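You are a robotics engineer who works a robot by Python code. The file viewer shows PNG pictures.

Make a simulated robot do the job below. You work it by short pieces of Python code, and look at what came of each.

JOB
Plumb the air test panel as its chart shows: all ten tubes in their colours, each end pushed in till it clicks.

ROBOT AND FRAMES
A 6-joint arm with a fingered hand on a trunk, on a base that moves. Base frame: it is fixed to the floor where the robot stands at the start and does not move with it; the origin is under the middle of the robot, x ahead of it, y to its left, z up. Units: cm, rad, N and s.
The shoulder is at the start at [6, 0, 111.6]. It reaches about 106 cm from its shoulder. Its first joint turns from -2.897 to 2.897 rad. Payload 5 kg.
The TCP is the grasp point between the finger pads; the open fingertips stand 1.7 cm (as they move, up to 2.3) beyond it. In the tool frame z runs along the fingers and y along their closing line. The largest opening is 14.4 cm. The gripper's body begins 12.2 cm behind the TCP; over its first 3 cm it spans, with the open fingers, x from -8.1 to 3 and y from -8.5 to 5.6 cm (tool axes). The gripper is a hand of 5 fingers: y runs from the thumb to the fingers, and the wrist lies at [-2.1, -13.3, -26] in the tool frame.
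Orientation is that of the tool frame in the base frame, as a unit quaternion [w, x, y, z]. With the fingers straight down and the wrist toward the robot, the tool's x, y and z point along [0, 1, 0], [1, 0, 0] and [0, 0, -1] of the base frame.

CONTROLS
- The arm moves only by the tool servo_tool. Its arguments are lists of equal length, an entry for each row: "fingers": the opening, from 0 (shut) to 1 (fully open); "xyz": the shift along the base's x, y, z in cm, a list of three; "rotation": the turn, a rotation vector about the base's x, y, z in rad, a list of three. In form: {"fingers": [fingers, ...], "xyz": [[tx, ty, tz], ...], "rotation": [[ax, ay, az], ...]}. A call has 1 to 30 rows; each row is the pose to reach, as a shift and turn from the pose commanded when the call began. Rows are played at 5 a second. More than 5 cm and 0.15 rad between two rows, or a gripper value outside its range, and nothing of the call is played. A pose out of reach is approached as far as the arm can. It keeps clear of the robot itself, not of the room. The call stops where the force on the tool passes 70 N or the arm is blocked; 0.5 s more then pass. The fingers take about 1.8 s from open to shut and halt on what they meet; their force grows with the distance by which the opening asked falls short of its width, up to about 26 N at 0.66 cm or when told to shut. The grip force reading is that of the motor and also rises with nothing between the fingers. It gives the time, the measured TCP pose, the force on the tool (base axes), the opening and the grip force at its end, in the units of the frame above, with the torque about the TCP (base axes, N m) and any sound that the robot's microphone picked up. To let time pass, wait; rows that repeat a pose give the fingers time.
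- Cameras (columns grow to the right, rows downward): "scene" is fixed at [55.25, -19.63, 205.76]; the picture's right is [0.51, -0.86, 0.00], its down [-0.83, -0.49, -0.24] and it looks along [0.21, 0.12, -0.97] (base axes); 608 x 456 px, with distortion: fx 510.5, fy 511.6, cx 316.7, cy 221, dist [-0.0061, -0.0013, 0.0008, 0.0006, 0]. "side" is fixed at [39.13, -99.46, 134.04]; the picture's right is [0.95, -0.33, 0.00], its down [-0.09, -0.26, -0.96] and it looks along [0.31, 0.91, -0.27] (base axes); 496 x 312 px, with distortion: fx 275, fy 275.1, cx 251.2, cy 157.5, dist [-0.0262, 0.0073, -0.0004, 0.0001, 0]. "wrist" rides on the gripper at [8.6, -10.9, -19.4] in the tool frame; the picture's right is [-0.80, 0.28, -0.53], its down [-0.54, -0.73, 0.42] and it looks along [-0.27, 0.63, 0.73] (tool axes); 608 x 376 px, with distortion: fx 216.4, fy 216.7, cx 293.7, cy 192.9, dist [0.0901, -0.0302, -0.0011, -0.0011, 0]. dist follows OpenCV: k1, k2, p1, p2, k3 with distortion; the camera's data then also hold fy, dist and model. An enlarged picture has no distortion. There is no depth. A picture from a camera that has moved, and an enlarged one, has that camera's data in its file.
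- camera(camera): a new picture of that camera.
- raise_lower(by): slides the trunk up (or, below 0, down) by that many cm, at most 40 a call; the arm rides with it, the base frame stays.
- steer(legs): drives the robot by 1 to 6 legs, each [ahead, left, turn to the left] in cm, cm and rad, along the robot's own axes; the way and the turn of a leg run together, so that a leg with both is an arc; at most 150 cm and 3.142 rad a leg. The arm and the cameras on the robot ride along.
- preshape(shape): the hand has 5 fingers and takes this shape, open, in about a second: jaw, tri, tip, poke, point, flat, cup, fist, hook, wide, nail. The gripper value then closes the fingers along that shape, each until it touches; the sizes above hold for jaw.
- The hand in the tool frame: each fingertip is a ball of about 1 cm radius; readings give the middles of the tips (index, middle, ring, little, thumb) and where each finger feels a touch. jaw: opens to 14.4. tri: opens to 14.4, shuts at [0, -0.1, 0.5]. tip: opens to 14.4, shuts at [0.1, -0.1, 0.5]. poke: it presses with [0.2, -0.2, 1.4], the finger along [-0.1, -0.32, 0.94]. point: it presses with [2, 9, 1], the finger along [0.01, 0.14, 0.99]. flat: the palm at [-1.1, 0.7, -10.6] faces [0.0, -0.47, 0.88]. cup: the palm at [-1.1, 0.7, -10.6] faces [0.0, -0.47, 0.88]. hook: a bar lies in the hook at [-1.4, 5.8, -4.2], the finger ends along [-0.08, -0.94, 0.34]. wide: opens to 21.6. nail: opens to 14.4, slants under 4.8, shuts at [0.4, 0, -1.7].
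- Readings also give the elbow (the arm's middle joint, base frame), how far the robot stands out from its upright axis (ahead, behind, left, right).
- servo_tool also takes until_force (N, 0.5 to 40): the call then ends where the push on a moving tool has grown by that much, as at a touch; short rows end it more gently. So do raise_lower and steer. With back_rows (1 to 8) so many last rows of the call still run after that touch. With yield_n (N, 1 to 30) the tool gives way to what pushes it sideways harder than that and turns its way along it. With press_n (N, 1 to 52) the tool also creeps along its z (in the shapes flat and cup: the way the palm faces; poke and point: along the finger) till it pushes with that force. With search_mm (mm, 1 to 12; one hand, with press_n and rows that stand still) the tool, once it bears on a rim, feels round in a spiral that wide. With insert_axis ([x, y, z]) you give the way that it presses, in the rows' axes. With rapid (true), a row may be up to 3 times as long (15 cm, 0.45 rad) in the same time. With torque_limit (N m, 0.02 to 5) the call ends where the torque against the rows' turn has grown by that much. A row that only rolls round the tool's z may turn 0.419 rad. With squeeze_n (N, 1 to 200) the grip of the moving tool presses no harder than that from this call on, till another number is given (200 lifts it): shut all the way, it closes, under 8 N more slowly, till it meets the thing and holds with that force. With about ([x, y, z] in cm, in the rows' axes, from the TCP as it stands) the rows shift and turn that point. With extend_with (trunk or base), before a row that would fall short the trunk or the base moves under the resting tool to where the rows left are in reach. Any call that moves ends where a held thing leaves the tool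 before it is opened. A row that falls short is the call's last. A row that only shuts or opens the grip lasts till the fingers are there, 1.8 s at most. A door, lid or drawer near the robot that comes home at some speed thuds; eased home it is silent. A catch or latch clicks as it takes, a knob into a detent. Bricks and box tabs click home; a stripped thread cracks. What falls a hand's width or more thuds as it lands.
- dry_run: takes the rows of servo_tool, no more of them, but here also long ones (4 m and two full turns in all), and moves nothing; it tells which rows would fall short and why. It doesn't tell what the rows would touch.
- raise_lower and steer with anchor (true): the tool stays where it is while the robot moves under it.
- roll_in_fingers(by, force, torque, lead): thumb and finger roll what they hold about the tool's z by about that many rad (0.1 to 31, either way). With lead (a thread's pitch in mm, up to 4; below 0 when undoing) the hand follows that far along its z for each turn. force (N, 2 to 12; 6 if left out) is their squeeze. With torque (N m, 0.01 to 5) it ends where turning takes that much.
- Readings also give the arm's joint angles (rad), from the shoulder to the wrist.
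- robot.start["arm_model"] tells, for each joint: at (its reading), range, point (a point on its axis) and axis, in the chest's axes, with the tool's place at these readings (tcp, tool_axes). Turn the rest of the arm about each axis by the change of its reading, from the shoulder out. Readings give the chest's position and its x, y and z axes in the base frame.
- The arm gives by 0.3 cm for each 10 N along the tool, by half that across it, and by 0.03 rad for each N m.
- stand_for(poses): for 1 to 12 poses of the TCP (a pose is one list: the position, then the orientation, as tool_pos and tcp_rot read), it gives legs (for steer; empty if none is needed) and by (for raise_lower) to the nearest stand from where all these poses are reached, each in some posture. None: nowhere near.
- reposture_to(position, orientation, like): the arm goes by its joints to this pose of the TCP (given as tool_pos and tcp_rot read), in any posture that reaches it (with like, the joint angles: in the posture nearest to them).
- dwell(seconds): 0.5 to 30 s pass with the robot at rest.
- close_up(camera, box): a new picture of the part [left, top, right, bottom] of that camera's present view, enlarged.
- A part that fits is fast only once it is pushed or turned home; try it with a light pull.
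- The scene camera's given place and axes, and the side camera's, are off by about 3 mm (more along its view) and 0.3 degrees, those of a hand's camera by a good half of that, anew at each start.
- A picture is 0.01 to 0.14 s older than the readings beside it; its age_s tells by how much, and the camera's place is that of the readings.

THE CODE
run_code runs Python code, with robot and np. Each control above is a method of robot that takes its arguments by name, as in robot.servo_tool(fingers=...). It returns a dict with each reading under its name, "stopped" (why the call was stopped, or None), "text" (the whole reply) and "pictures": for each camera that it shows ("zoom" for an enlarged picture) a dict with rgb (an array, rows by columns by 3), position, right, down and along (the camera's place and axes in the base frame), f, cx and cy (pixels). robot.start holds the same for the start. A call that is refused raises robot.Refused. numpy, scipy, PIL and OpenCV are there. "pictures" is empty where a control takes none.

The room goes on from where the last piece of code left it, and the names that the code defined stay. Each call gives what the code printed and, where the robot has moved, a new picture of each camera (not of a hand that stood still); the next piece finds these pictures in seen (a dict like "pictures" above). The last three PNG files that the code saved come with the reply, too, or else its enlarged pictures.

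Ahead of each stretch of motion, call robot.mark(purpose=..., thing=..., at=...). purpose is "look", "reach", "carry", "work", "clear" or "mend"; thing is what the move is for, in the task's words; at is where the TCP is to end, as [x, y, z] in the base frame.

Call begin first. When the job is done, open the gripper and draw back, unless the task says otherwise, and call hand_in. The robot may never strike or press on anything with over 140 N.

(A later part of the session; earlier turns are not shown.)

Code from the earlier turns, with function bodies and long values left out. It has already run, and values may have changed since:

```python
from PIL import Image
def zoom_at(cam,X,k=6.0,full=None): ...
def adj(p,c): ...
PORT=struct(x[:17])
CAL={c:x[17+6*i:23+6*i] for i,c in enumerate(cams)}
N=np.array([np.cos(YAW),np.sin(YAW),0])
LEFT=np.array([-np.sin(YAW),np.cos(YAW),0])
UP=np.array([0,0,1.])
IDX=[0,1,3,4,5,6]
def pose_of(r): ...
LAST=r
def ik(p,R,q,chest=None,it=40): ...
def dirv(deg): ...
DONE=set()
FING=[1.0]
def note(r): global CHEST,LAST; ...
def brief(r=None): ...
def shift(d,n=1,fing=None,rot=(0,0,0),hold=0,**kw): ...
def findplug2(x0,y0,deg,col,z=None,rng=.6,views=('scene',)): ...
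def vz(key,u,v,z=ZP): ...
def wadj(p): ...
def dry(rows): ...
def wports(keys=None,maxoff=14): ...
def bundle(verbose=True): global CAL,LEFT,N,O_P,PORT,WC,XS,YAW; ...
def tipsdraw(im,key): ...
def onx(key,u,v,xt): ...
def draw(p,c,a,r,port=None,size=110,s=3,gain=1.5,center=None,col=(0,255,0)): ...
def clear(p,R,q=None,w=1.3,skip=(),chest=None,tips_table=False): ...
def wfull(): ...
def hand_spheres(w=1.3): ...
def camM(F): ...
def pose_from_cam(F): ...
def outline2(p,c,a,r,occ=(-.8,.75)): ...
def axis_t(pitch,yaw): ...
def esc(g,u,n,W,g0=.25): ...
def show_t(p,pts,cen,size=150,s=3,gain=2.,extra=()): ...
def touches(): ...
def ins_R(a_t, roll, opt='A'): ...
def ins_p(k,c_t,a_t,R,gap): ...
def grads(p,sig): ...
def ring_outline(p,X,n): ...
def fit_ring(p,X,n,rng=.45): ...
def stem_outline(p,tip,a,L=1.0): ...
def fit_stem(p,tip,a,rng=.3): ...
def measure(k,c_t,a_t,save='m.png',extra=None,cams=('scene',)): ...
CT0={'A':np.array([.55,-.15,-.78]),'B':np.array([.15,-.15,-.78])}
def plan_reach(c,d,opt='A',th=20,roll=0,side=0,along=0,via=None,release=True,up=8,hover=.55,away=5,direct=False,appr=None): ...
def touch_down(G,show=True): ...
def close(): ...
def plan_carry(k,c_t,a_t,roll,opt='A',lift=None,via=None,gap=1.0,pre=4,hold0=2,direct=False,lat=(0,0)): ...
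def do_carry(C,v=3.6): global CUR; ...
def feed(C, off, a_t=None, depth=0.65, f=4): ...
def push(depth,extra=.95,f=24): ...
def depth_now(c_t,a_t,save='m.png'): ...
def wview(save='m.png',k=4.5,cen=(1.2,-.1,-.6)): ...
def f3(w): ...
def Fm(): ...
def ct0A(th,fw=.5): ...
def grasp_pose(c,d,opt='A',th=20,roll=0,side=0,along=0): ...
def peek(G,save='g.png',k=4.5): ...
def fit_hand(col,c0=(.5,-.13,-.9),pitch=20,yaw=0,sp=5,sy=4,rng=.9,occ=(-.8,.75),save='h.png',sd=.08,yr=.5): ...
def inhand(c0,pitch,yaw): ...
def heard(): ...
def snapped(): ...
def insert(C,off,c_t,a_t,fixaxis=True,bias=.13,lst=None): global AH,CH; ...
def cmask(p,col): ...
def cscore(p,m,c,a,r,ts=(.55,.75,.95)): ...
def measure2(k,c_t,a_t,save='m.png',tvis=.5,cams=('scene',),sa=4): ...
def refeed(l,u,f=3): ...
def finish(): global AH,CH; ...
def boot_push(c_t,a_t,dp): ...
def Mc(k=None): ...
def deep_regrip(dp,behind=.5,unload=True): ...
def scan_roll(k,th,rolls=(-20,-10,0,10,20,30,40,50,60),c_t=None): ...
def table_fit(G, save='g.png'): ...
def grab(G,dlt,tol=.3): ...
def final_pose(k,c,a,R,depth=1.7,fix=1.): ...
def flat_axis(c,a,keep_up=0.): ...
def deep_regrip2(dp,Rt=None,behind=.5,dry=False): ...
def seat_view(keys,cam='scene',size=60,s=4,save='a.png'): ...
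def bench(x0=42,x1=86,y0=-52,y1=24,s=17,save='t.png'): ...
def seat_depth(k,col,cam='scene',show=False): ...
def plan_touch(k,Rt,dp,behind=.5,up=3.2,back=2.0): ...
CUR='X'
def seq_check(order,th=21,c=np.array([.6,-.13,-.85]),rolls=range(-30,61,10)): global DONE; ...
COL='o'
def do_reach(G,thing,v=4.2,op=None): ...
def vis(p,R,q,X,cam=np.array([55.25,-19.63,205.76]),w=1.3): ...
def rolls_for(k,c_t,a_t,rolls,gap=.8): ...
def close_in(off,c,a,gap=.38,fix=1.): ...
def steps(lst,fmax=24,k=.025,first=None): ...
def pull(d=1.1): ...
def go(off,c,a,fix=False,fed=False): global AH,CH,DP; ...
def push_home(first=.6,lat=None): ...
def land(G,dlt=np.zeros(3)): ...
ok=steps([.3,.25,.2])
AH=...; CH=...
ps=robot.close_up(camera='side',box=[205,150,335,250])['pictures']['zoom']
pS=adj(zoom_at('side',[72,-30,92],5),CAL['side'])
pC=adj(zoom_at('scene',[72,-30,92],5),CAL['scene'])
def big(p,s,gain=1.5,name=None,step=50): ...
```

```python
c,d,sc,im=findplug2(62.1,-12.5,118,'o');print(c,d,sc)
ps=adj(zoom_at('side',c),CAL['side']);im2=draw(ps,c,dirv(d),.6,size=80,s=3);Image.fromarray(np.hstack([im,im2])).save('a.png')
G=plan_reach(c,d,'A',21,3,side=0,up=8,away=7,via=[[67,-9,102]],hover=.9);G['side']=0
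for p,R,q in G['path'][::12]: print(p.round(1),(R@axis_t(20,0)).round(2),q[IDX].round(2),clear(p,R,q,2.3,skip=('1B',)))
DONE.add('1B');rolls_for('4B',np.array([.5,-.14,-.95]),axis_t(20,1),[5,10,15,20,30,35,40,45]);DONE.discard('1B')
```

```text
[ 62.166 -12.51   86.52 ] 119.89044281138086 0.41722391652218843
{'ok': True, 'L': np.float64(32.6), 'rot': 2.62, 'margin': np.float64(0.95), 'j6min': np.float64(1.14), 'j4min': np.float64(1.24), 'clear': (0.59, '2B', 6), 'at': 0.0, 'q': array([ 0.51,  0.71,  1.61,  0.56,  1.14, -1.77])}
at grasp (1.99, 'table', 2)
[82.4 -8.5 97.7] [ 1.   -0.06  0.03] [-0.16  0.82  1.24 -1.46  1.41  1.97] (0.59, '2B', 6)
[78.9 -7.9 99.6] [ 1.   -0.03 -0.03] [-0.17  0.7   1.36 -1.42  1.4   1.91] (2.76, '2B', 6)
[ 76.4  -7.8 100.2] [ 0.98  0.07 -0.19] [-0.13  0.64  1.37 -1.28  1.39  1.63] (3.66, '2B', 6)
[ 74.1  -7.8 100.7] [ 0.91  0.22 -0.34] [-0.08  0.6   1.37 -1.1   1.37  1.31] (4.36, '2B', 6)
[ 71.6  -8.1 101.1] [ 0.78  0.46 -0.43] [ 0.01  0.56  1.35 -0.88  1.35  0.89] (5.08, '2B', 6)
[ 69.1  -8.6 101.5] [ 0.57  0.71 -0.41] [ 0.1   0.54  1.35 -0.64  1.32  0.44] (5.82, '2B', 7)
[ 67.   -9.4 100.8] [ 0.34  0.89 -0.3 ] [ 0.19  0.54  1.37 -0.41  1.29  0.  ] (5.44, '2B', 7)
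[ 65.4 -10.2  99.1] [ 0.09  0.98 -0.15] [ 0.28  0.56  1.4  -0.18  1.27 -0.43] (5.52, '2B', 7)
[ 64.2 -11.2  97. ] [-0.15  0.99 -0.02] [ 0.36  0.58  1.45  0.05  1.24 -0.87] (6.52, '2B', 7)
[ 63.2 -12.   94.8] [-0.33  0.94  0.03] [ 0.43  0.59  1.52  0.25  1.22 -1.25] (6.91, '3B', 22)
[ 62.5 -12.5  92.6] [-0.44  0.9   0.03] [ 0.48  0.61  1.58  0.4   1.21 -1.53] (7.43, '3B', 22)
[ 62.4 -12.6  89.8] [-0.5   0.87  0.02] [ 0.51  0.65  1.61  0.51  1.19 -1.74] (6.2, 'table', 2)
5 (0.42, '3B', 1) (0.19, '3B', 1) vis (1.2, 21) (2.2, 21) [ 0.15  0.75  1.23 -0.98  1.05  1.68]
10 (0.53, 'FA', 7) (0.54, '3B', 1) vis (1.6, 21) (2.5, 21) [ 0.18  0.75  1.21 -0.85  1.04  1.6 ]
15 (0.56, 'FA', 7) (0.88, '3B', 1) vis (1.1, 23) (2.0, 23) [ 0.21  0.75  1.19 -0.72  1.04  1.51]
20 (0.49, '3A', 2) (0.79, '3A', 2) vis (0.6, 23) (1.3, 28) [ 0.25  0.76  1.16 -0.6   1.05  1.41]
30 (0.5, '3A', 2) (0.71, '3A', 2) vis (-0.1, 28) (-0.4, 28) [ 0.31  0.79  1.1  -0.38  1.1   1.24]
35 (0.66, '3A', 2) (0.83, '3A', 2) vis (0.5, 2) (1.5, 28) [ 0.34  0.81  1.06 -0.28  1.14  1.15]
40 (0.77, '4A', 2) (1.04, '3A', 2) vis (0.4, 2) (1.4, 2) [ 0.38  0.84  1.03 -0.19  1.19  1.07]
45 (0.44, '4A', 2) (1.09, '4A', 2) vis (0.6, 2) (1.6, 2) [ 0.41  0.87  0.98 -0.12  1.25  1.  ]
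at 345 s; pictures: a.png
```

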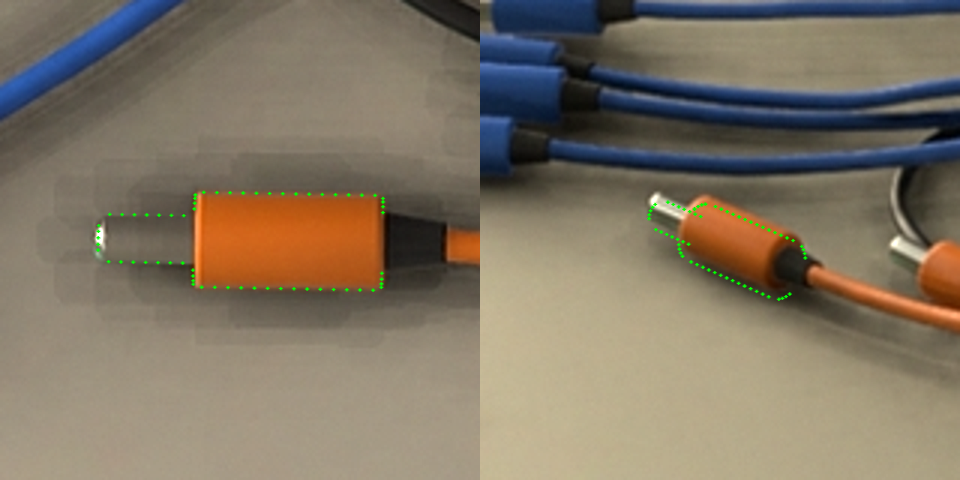

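```python
do_reach(G,'orange tube end')
dlt=table_fit(G)
print(seat_depth('1B','o'),seat_depth('3B','o'),seat_depth('X','k'),seat_depth('FB','o'),seat_depth('PB','o'),seat_depth('SX','k'))
seat_view(['1B','3B','X','SX','FB','PB'],size=48)
```

```text
t 353.8 p [62.07, -12.59, 86.5] F [0.2, 0.5, 0.2] w 2.21 g 0.0 tips [0.41, 2.26, -1.48] [0.38, -2.18, -1.87] q [0.506, 0.707, 0.0, 1.618, 0.553, 1.14, -1.765] stop None ["joints allow a turn about the tool's z of: [0.873, -1.047]"]
in hand c [ 0.105  0.09  -0.078] pitch 21.2 yaw -0.2 score 0.666
offset fwd,left -0.12 -0.23
(np.float64(1.12), np.float64(0.68), np.float64(0.55)) (np.float64(1.17), np.float64(0.67), np.float64(0.55)) (np.float64(1.24), np.float64(0.72), np.float64(0.55)) (np.float64(1.16), np.float64(0.67), np.float64(0.57)) (np.float64(1.15), np.float64(0.64), np.float64(0.59)) (np.float64(1.21), np.float64(0.74), np.float64(0.56))
at 354 s; pictures: scene, wrist, side, g.png, a.png
```

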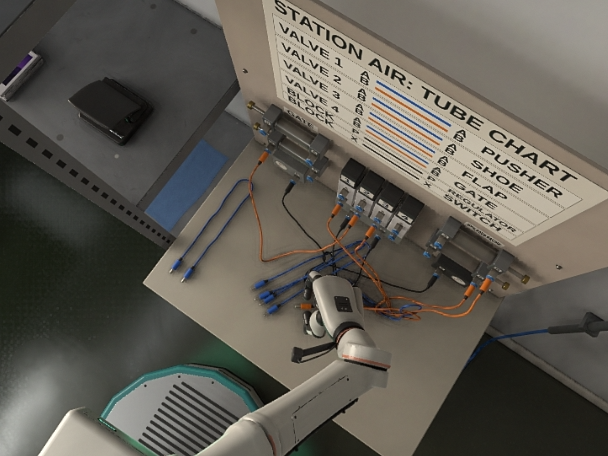

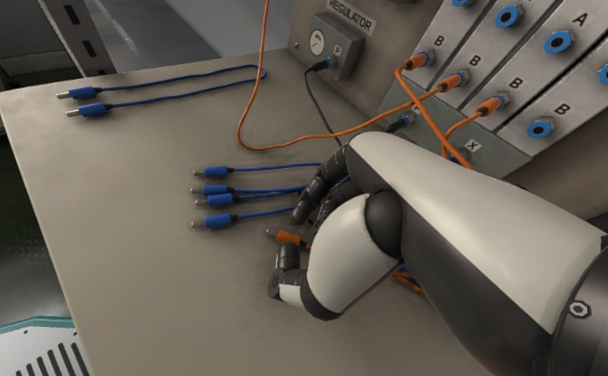

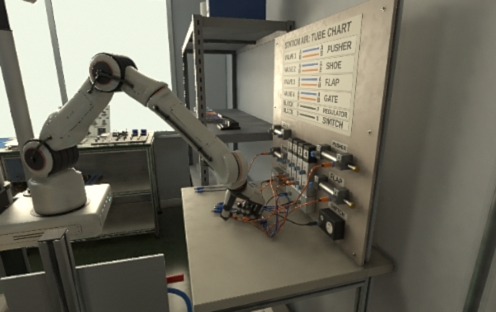

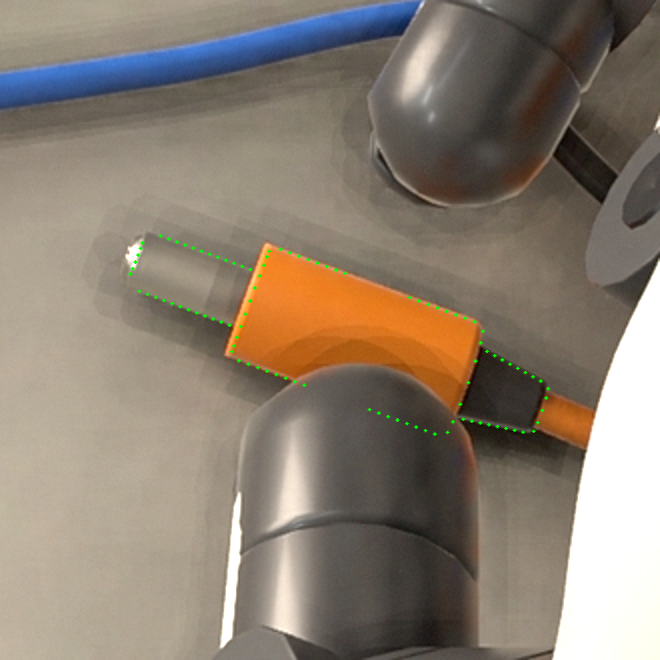

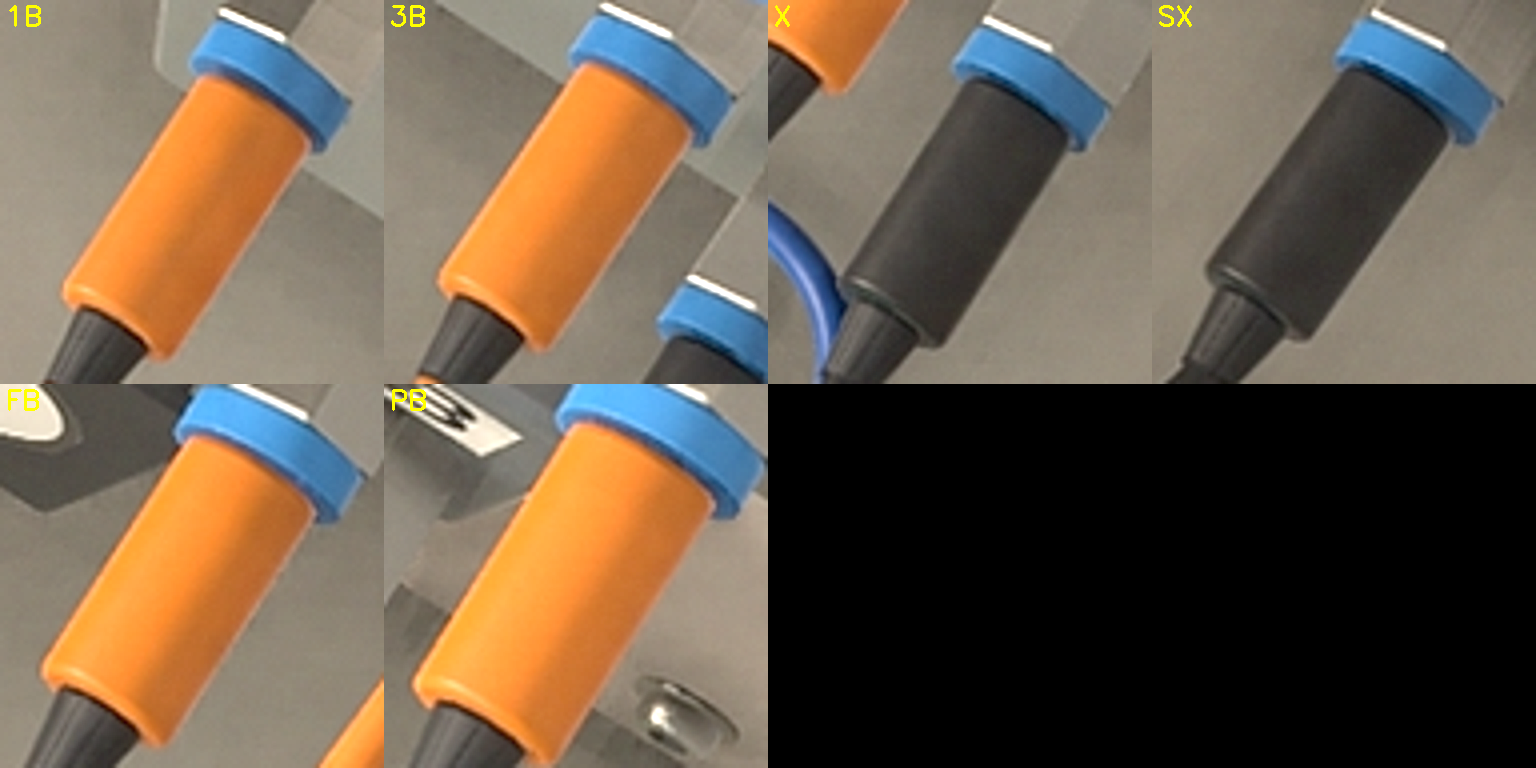

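```python
lf=np.cross(UP,dirv(G['d']))
r_=grab(G,dirv(G['d'])*-.2+lf*.75)
```

```text
t 355.4 p [61.57, -13.01, 85.65] F [-0.6, 1.4, 2.2] w 2.34 g 0.0 tips [0.39, 2.24, -1.59] [0.38, -2.18, -1.87] q [0.518, 0.714, 0.0, 1.628, 0.562, 1.134, -1.791] stop stopped in row 5: the force on the tool changed by as much as was asked; the commanded pose now lies on the row's line, as far along as the tool got ["joints allow a turn about the tool's z of: [0.873, -1.047]", "stopped in row 5: the force on the tool changed by as much as was asked; the commanded pose now lies on the row's line, as far along as the tool got"]
plan z 85.61
t 357.7 p [61.55, -12.99, 85.68] F [-0.6, -0.9, 1.8] w 0.15 g 6.0 tips [0.52, 0.99, -1.51] [0.35, -1.58, -1.73] q [0.518, 0.714, 0.0, 1.627, 0.562, 1.134, -1.785] stop None ['mean force: [0.56, -0.46, 2.09]', 'touch: [[-0.01, 0.28, -0.8], -, -, -, [0.06, -0.77, -0.99]]', "joints allow a turn about the tool's z of: [0.873, -1.047]"]
in hand c [ 0.4   -0.268 -0.87 ] pitch 21.0 yaw -1.1 score 0.614
at 358 s; pictures: scene, wrist, side, h.png
```

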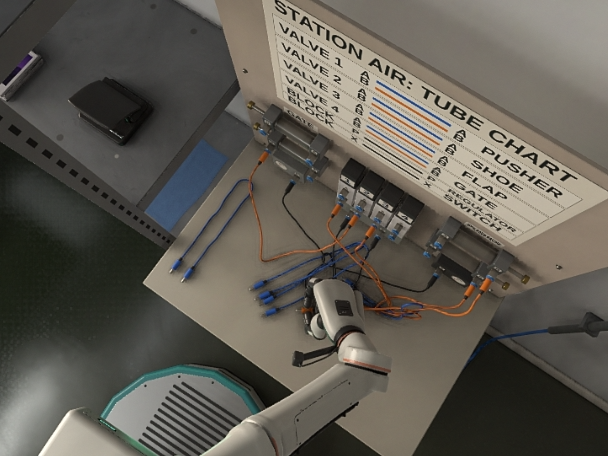

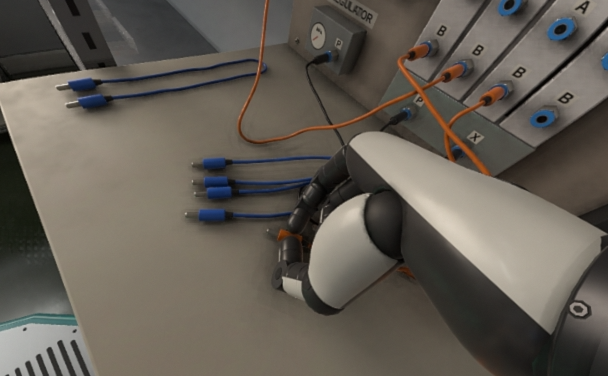

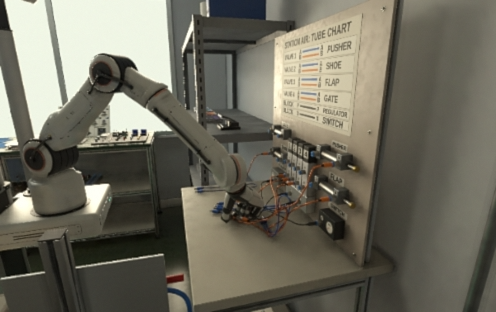

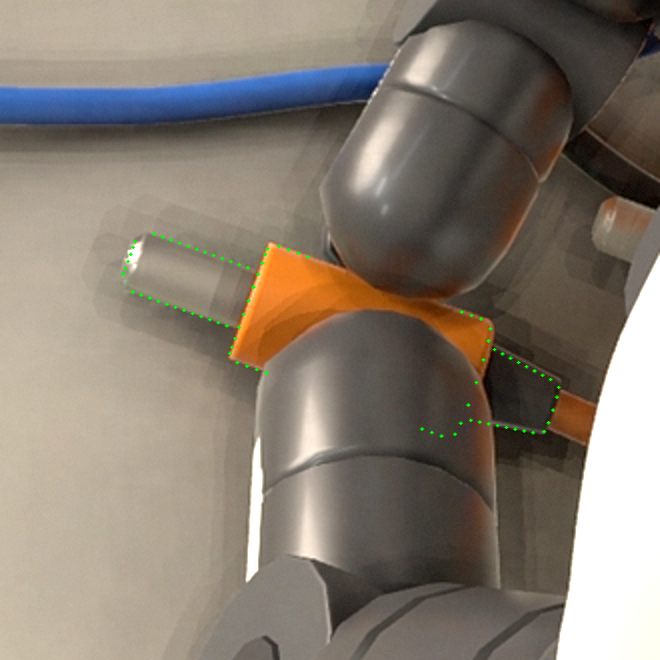

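```python
robot.mark(purpose='mend',thing='orange tube end: deeper pinch clear of the blue tube',at=(G['pg']+lf*3.2).tolist())
def repinch(dv,op=.125):
    rows=[UP*.5+dv*.15,UP*.6+dv*.6,UP*.3+dv,dv+UP*.02,dv+UP*.02]
    note(robot.servo_tool(fingers=[0,0,0,op,op],xyz=[r_.tolist() for r_ in rows],rotation=[[0,0,0]]*5));FING[0]=op
    shift([0,0,-.6],n=3,until_force=2.5);brief();close()
    c_t,a_t,_=fit_hand(COL,CT0['A']+[-.05,0,-.15],G['th'],0,sp=.5,sy=8,rng=.8);return c_t,a_t
r_=repinch(lf*2.5+dirv(G['d'])*-.1)
```

```text
t 360.5 p [59.4, -14.28, 85.63] F [0.7, 0.0, 0.4] w 1.85 g 0.0 tips [0.39, 2.07, -1.57] [0.28, -1.97, -1.78] q [0.555, 0.691, 0.0, 1.674, 0.557, 1.14, -1.831] stop stopped in row 3: the force on the tool changed by as much as was asked; the commanded pose now lies on the row's line, as far along as the tool got ['touch: [[-0.27, 2.35, -0.82], -, -, -, -]', "joints allow a turn about the tool's z of: [0.873, -1.047]", "stopped in row 3: the force on the tool changed by as much as was asked; the commanded pose now lies on the row's line, as far along as the tool got"]
t 362.6 p [59.44, -14.34, 85.42] F [0.5, 0.8, 2.9] w 0.6 g 6.1 tips [0.55, 1.18, -1.69] [0.29, -1.43, -1.78] q [0.557, 0.695, 0.0, 1.672, 0.557, 1.14, -1.833] stop None ['mean force: [-0.42, -0.09, 2.82]', 'touch: [[0.24, 0.56, -1.38], -, -, -, [0.35, -0.58, -1.44]]', "joints allow a turn about the tool's z of: [0.873, -1.047]"]
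in hand c [-0.075  0.002 -1.283] pitch 21.1 yaw -7.0 score 0.491
at 363 s; pictures: scene, wrist, side, h.png
```

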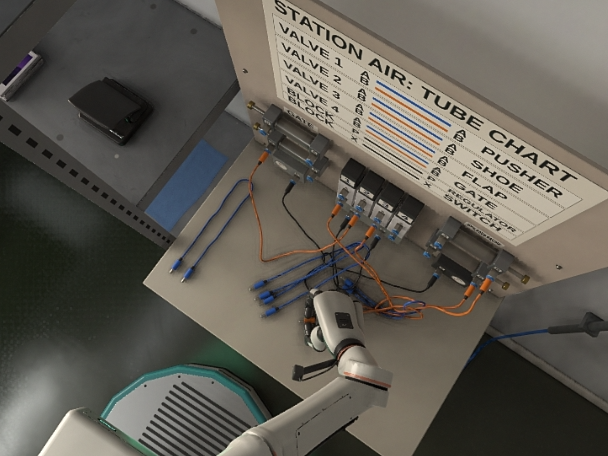

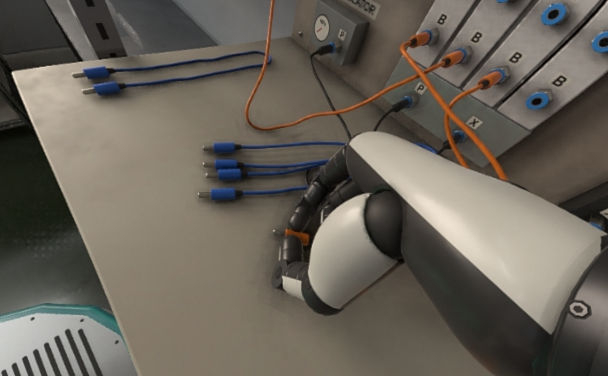

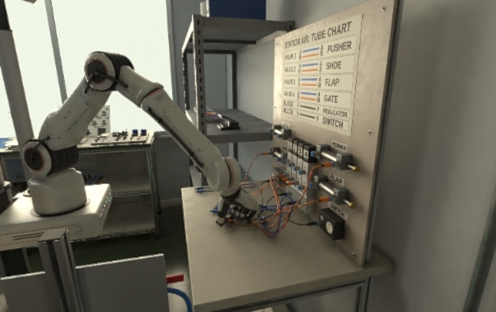

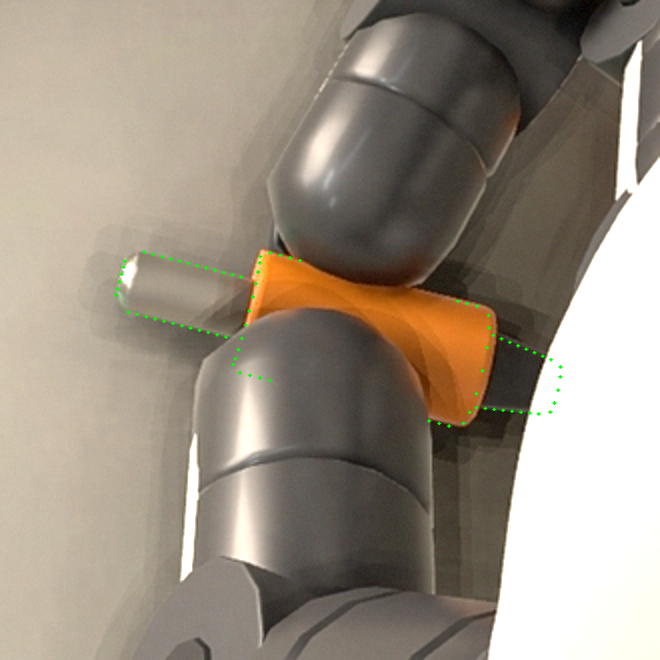

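```python
c_t=np.array([.0,-.08,-1.28]);a_t=axis_t(19,-3)
C=plan_carry('4B',c_t,a_t,39,lift=[0,0,7],via=[[66,-17,103]],gap=.9,pre=6,lat=(0,2.5))
for p,R,q in C['path'][::14]: print(p.round(1),(R@a_t).round(2),q[IDX].round(2),clear(p,R,q,1.3))
assert C['info']['clear'][0]>1
do_carry(C)
c_t,a_t=inhand(c_t+[.03,0,.05],19,-2)
off,c2,a2=measure2('4B',c_t,a_t,tvis=.8)
```

```text
{'ok': True, 'L': np.float64(34.2), 'rot': 2.26, 'margin': np.float64(0.89), 'j6min': np.float64(1.14), 'j4min': np.float64(1.07), 'clear': (1.7, '4B', 0), 'at': 0.99, 'q': array([ 0.36,  0.8 ,  1.07, -0.26,  1.23,  1.14])}
seated (0.23, '3A', 2)
[ 59.4 -14.3  85.4] [-0.54  0.84  0.04] [ 0.56  0.7   1.67  0.56  1.14 -1.83] (1.78, 'table', 2)
[ 59.5 -14.3  89.6] [-0.47  0.88  0.07] [ 0.55  0.62  1.68  0.5   1.16 -1.68] (5.73, 'table', 14)
[ 60.1 -14.6  92.8] [-0.31  0.94  0.12] [ 0.54  0.57  1.65  0.43  1.17 -1.41] (8.25, 'table', 14)
[ 61.4 -15.1  95.6] [-0.09  0.98  0.16] [ 0.53  0.55  1.61  0.34  1.17 -1.08] (9.0, 'table', 0)
[ 63.1 -15.8  98.3] [0.19 0.97 0.17] [ 0.52  0.53  1.55  0.24  1.18 -0.7 ] (8.6, '3B', 7)
[ 64.8 -16.5 100.8] [0.48 0.87 0.16] [ 0.5   0.5   1.51  0.14  1.18 -0.31] (9.0, 'table', 0)
[ 67.6 -17.6 102.1] [0.73 0.68 0.12] [0.48 0.52 1.45 0.03 1.18 0.09] (9.0, 'table', 0)
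[ 70.4 -18.8 101.4] [0.89 0.44 0.07] [ 0.45  0.57  1.38 -0.07  1.19  0.46] (8.29, '3B', 6)
[ 73.3 -19.8 100.4] [0.98 0.2  0.02] [ 0.42  0.62  1.31 -0.15  1.19  0.79] (6.64, '3B', 0)
[ 76.3 -20.3  99.2] [1.   0.02 0.  ] [ 0.39  0.68  1.23 -0.22  1.19  1.04] (4.05, '3B', 0)
t 367.9 p [80.17, -20.46, 97.52] F [-0.4, 0.1, 0.0] w 0.28 g 11.8 tips [0.49, 1.12, -1.59] [0.25, -1.4, -1.73] q [0.361, 0.799, 0.0, 1.073, -0.267, 1.236, 1.14] stop None ['touch: [[0.35, 0.4, -0.91], -, -, -, [0.16, -0.57, -1.22]]', "joints allow a turn about the tool's z of: [0.349, -0.698]"]
in hand c [-0.086 -0.072 -1.255] pitch 20.2 yaw 1.0 score 0.45
tip-port wrist only [-1.   -0.11 -0.31] joint [-0.99 -0.11 -0.32] axis deg (left,up) [-2.35 -4.35] was [-2.32 -3.66] c [-0.07 -0.08 -1.26] score 0.76
at 368 s; pictures: scene, wrist, side, m.png
```

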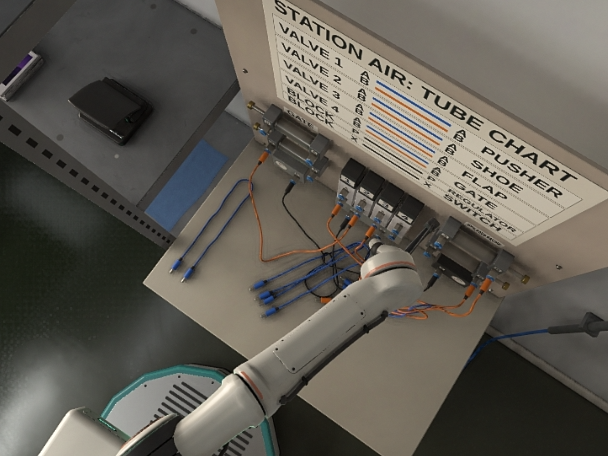

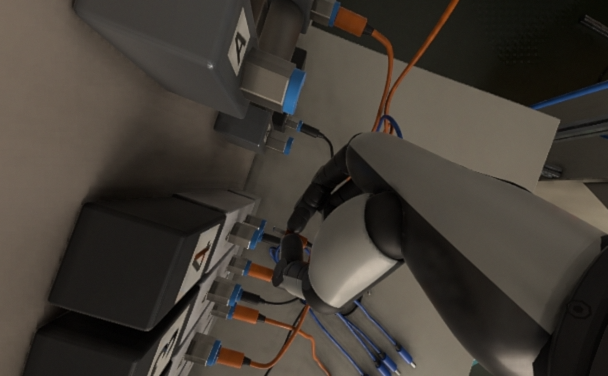

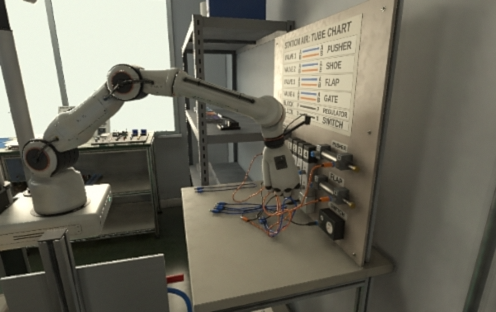

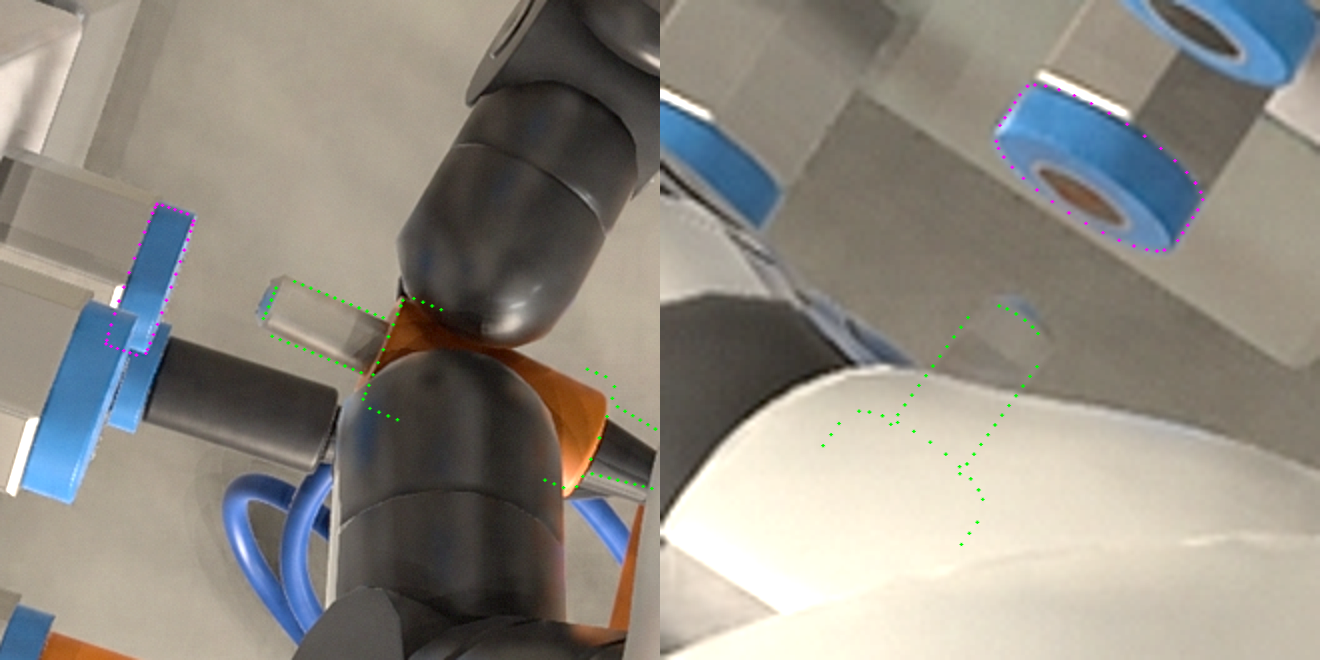

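```python
c_t,a_t,_=fit_hand('o',np.array([-.03,-.13,-1.25]),17,7,sp=3,sy=5,occ=(-.5,1.0),sd=.05,rng=.3,save='h.png')
off,c2,a2=measure2('4B',c_t,a_t,tvis=1.2,sa=6)
```

```text
in hand c [-0.024 -0.183 -1.231] pitch 14.6 yaw 1.8 score 0.574
tip-port wrist only [-0.94 -0.2  -0.07] joint [-0.95 -0.19 -0.34] axis deg (left,up) [-7.12  3.27] was [-6.4  0.2] c [-0.12  0.04 -0.91] score 0.89
at 368 s; pictures: h.png, m.png
```

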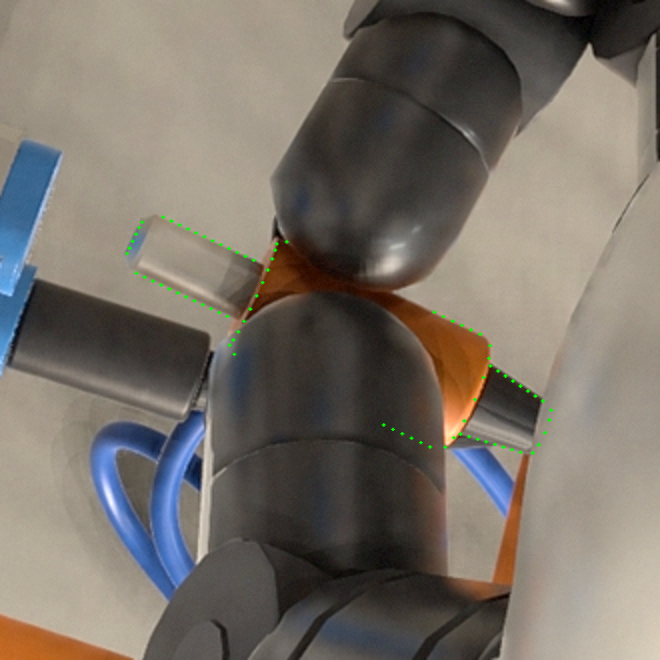

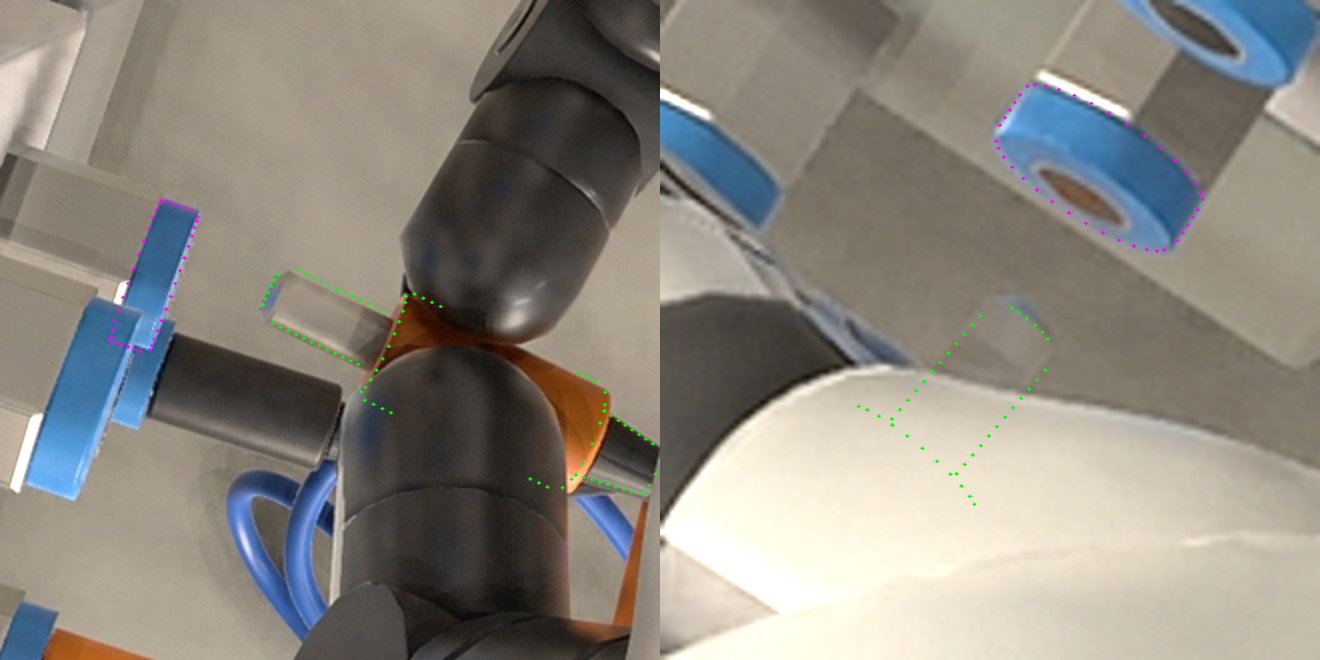

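```python
off=N*-.94+LEFT*-.2+UP*-.09
p,R=pose_of(LAST)
for fx in (.5,.8,1):
    p2,R2=final_pose('4B',c_t,a_t,R,depth=1.1,fix=fx);q2,ok=ik(p2,R2,np.array(LAST['joint angles']));print(fx,clear(p2,R2,q2,1.3,skip=('4B',)))
close_in(off,c_t,a_t,gap=.35,fix=.8)
c_t,a_t,_=fit_hand('o',c_t,14.6,1.8,sp=3,sy=4,occ=(-.5,1.0),sd=.05,rng=.3,save=None)
off,c2,a2=measure2('4B',c_t,a_t,tvis=1.2,sa=6)
```

```text
0.5 (0.58, '3A', 2)
0.8 (0.7, '3A', 2)
1 (0.66, 'FA', 9)
seated (0.29, 'FA', 9) True [ 0.36  0.93  0.84 -0.3   1.37  1.01]
t 369.0 p [80.56, -20.65, 97.48] F [-0.3, 0.8, -1.4] w 0.3 g 11.9 tips [0.49, 1.12, -1.59] [0.25, -1.4, -1.73] q [0.372, 0.843, 0.0, 0.998, -0.258, 1.288, 1.018] stop None ['touch: [[0.35, 0.41, -0.99], -, -, -, [0.19, -0.58, -1.16]]', "joints allow a turn about the tool's z of: [0.349, -2.618]"]
in hand c [-0.013 -0.161 -1.235] pitch 14.1 yaw 2.5 score 0.58
tip-port wrist only [-0.37 -0.09 -0.1 ] joint [-0.36 -0.03 -0.04] axis deg (left,up) [-1.14  0.48] was [-2.2   0.07] c [-0.   -0.2  -1.25] score 1.07
at 369 s; pictures: scene, wrist, side, m.png
```

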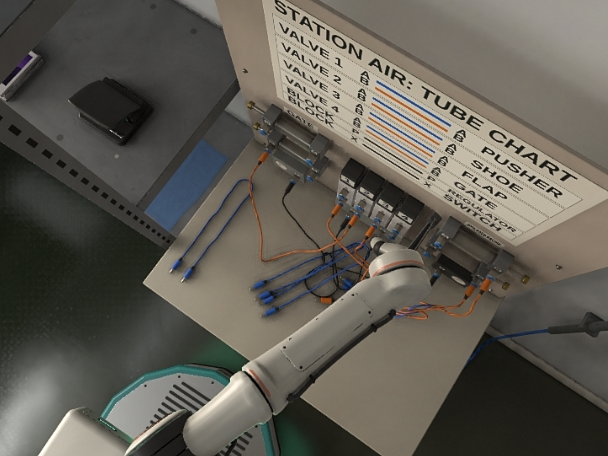

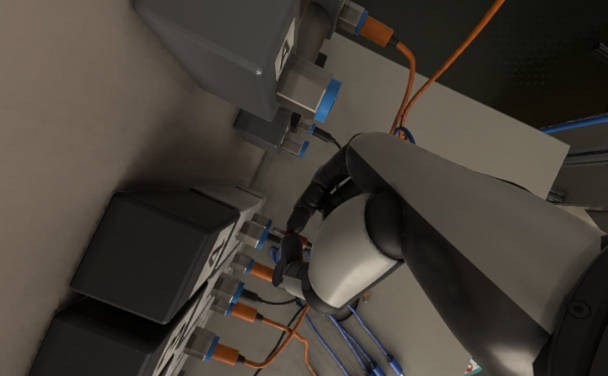

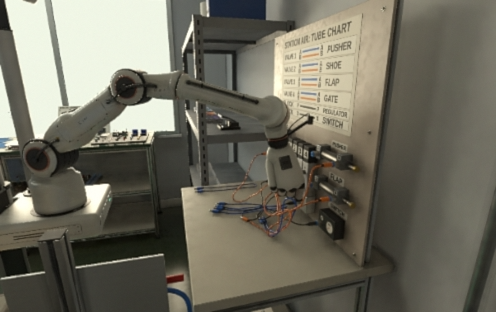

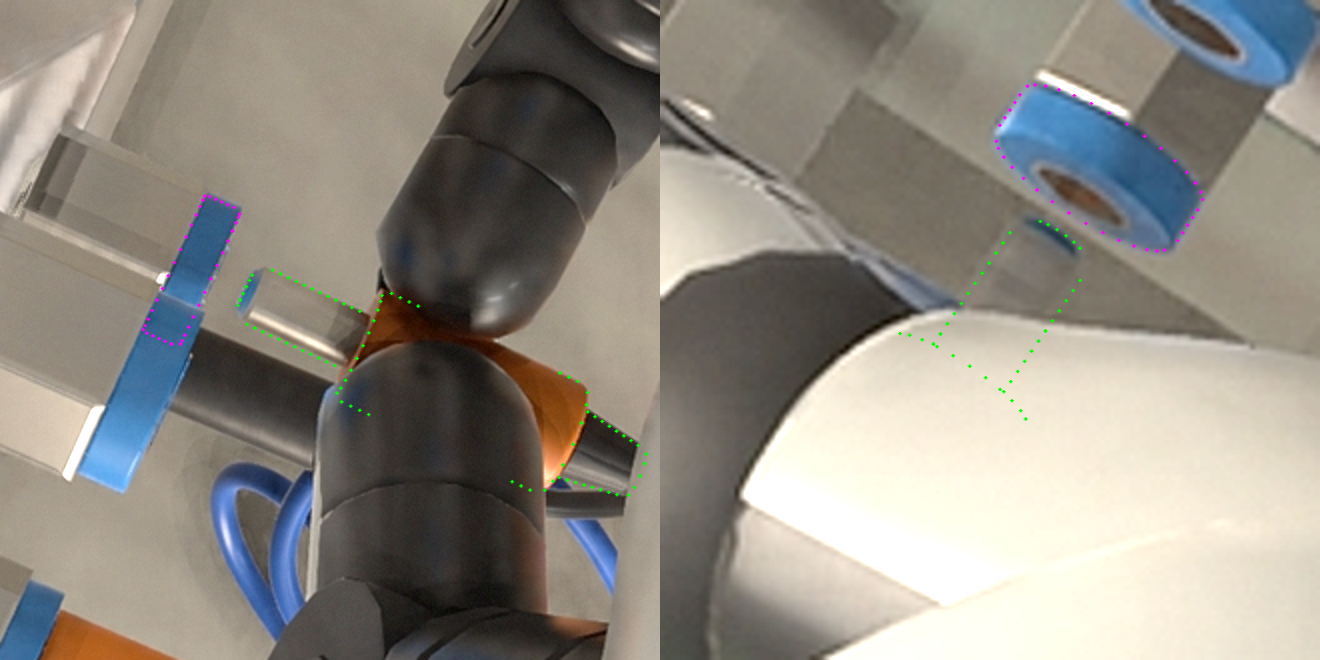

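```python
off=N*-.36+LEFT*-.04+UP*-.02
C['c_t']=c2;feed(C,off,None,depth=.6,f=3.5)
dp,CH,AH,o2=depth_now(c2,a2);print(dp)
ps=adj(zoom_at('scene',PORT[CUR]-N*.5),CAL['scene']);Image.fromarray(show_t(ps,[],PORT[CUR]-N*.5,size=50,s=6,gain=1.8)).save('a.png')
```

```text
t 371.0 p [81.41, -20.65, 97.6] F [1.2, 0.2, -1.9] w 0.31 g 19.6 tips [0.57, 1.1, -1.66] [0.35, -1.42, -1.8] q [0.368, 0.871, 0.0, 0.949, -0.269, 1.314, 1.014] stop stopped in row 6: the force on the tool changed by as much as was asked; the commanded pose now lies on the row's line, as far along as the tool got ['touch: [[0.55, 0.46, -0.92], -, -, -, [0.3, -0.62, -1.05]]', "joints allow a turn about the tool's z of: [0.349, -2.443]", "stopped in row 6: the force on the tool changed by as much as was asked; the commanded pose now lies on the row's line, as far along as the tool got"]
in hand c [ 0.006 -0.142 -1.235] pitch 16.7 yaw 1.9 score 0.586
tip-port (N,left,up): by pose [ 0.43  0.04 -0.05] wrist [ 0.44 -0.04 -0.07] view [-0.05  0.19 -0.98] ring 0.46
both [ 0.44 -0.04 -0.07] axis [-0.1  -1.57]
0.4390482076853458
at 371 s; pictures: scene, wrist, side, m.png, a.png
```

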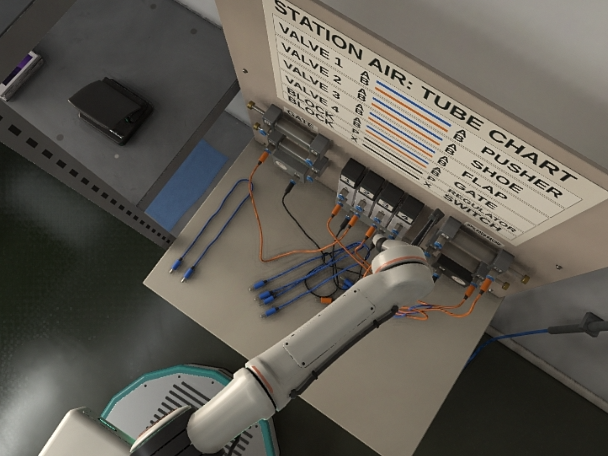

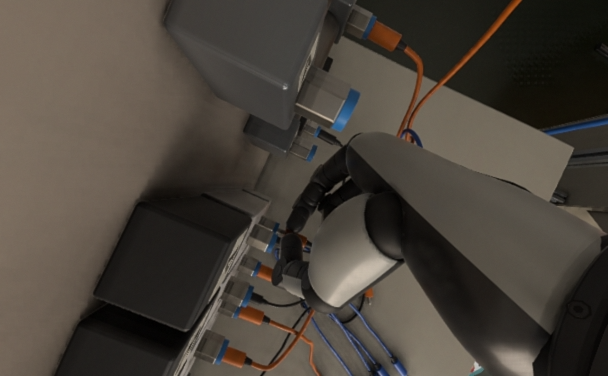

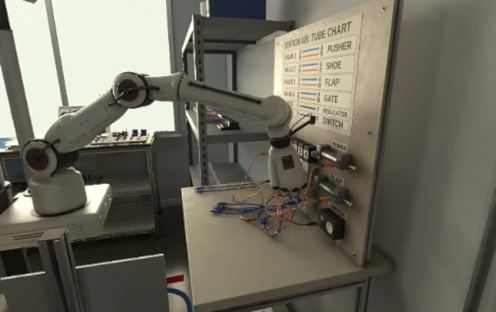

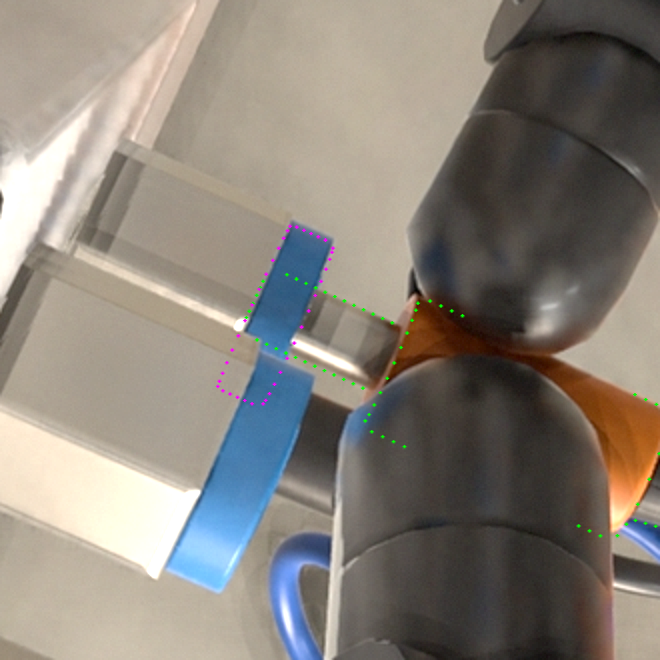

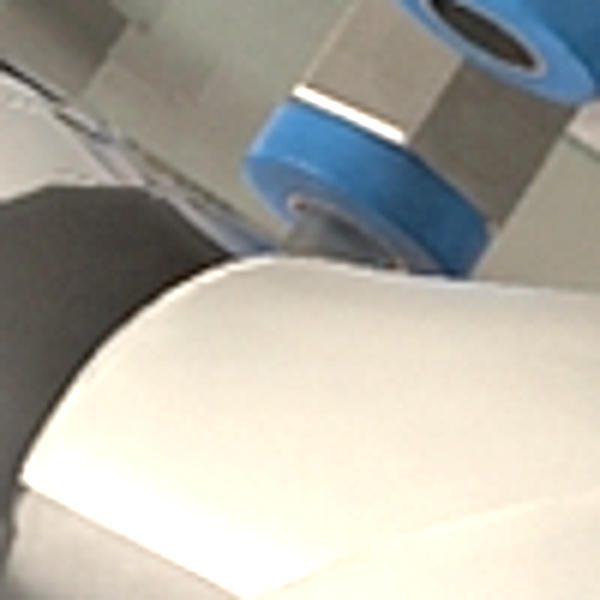

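```python
ok=steps([.65],first=-UP*.05)
dp,CH,AH,o2=depth_now(CH-AH*.05,AH);print(dp)
for th,ro in((18,39),(20,39),(22,39),(22,36),(22,42)):
    deep_regrip2(dp,ins_R(axis_t(th,1),ro),dry=True)
```

```text
step 0.65 lat [ 0.   -0.05] F [-5.   -0.04  0.1 ] M [ 6.6 -0. ] g 25.9 w 0.24 []
in hand c [-0.153 -0.101 -1.315] pitch 16.0 yaw -1.1 score 0.479
tip-port (N,left,up): by pose [ 0.69  0.16 -0.04] wrist [0.76 0.48 0.01] view [-0.07  0.17 -0.98] ring 0.38
both [0.76 0.48 0.01] axis [1.79 0.73]
0.7550987014857711
regrip shift [-1.    0.34 -0.29] rot [-0.1 -2.1 -1.4] seated (0.7, '3A', 2) True [ 0.36  0.86  0.99 -0.24  1.23  1.07]
regrip shift [-0.94  0.34 -0.29] rot [-0.2 -3.7 -2.7] seated (0.74, '3A', 2) True [ 0.36  0.83  1.05 -0.21  1.17  1.1 ]
regrip shift [-0.88  0.33 -0.28] rot [-0.2 -5.3 -4. ] seated (0.78, '3A', 2) True [ 0.36  0.8   1.1  -0.18  1.1   1.14]
regrip shift [-0.88  0.26 -0.33] rot [-3.2 -5.2 -3.8] seated (0.72, '3A', 2) True [ 0.34  0.79  1.12 -0.24  1.07  1.19]
regrip shift [-0.88  0.4  -0.23] rot [ 2.8 -5.3 -4.1] seated (0.87, '3A', 2) True [ 0.38  0.82  1.08 -0.13  1.13  1.09]
at 372 s; pictures: scene, wrist, side, m.png
```

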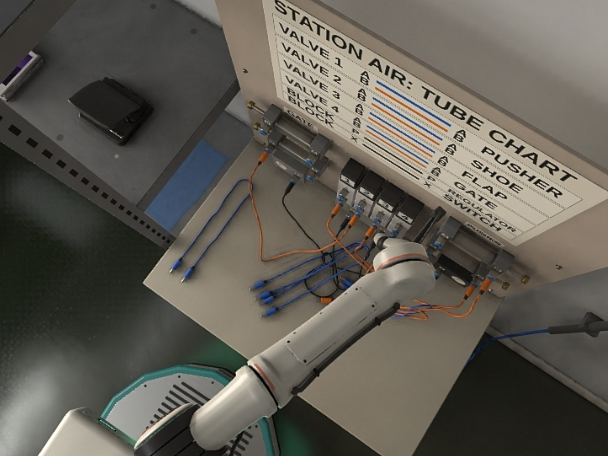

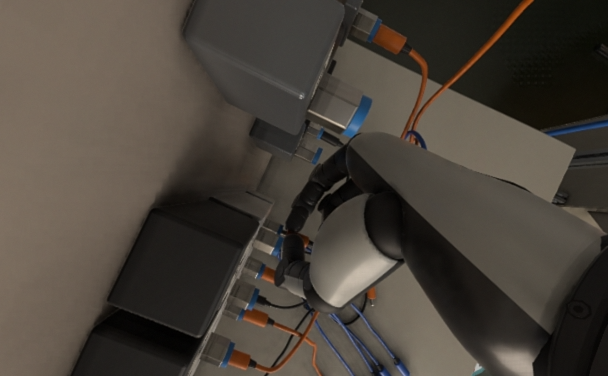

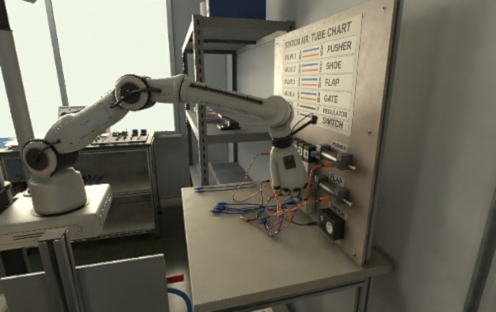

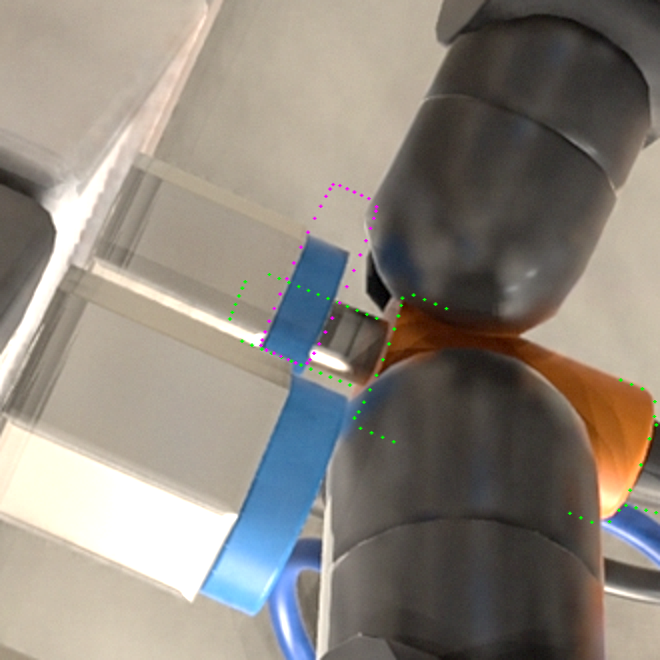

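```python
deep_regrip2(.78,ins_R(axis_t(19,1),40));wview()
```

```text
regrip shift [-0.95  0.36 -0.27] rot [ 0.9 -3.  -2.1] seated (0.75, '3A', 2) True [ 0.37  0.85  1.01 -0.21  1.21  1.07]
t 374.6 p [80.96, -20.24, 97.36] F [-0.1, 0.0, 0.8] w 2.08 g 0.1 tips [0.35, 2.07, -1.57] [0.28, -2.23, -1.86] q [0.374, 0.801, 0.0, 1.089, -0.183, 1.166, 1.073] stop None ["joints allow a turn about the tool's z of: [0.349, -0.698]"]
at 375 s; pictures: scene, wrist, side, m.png
```

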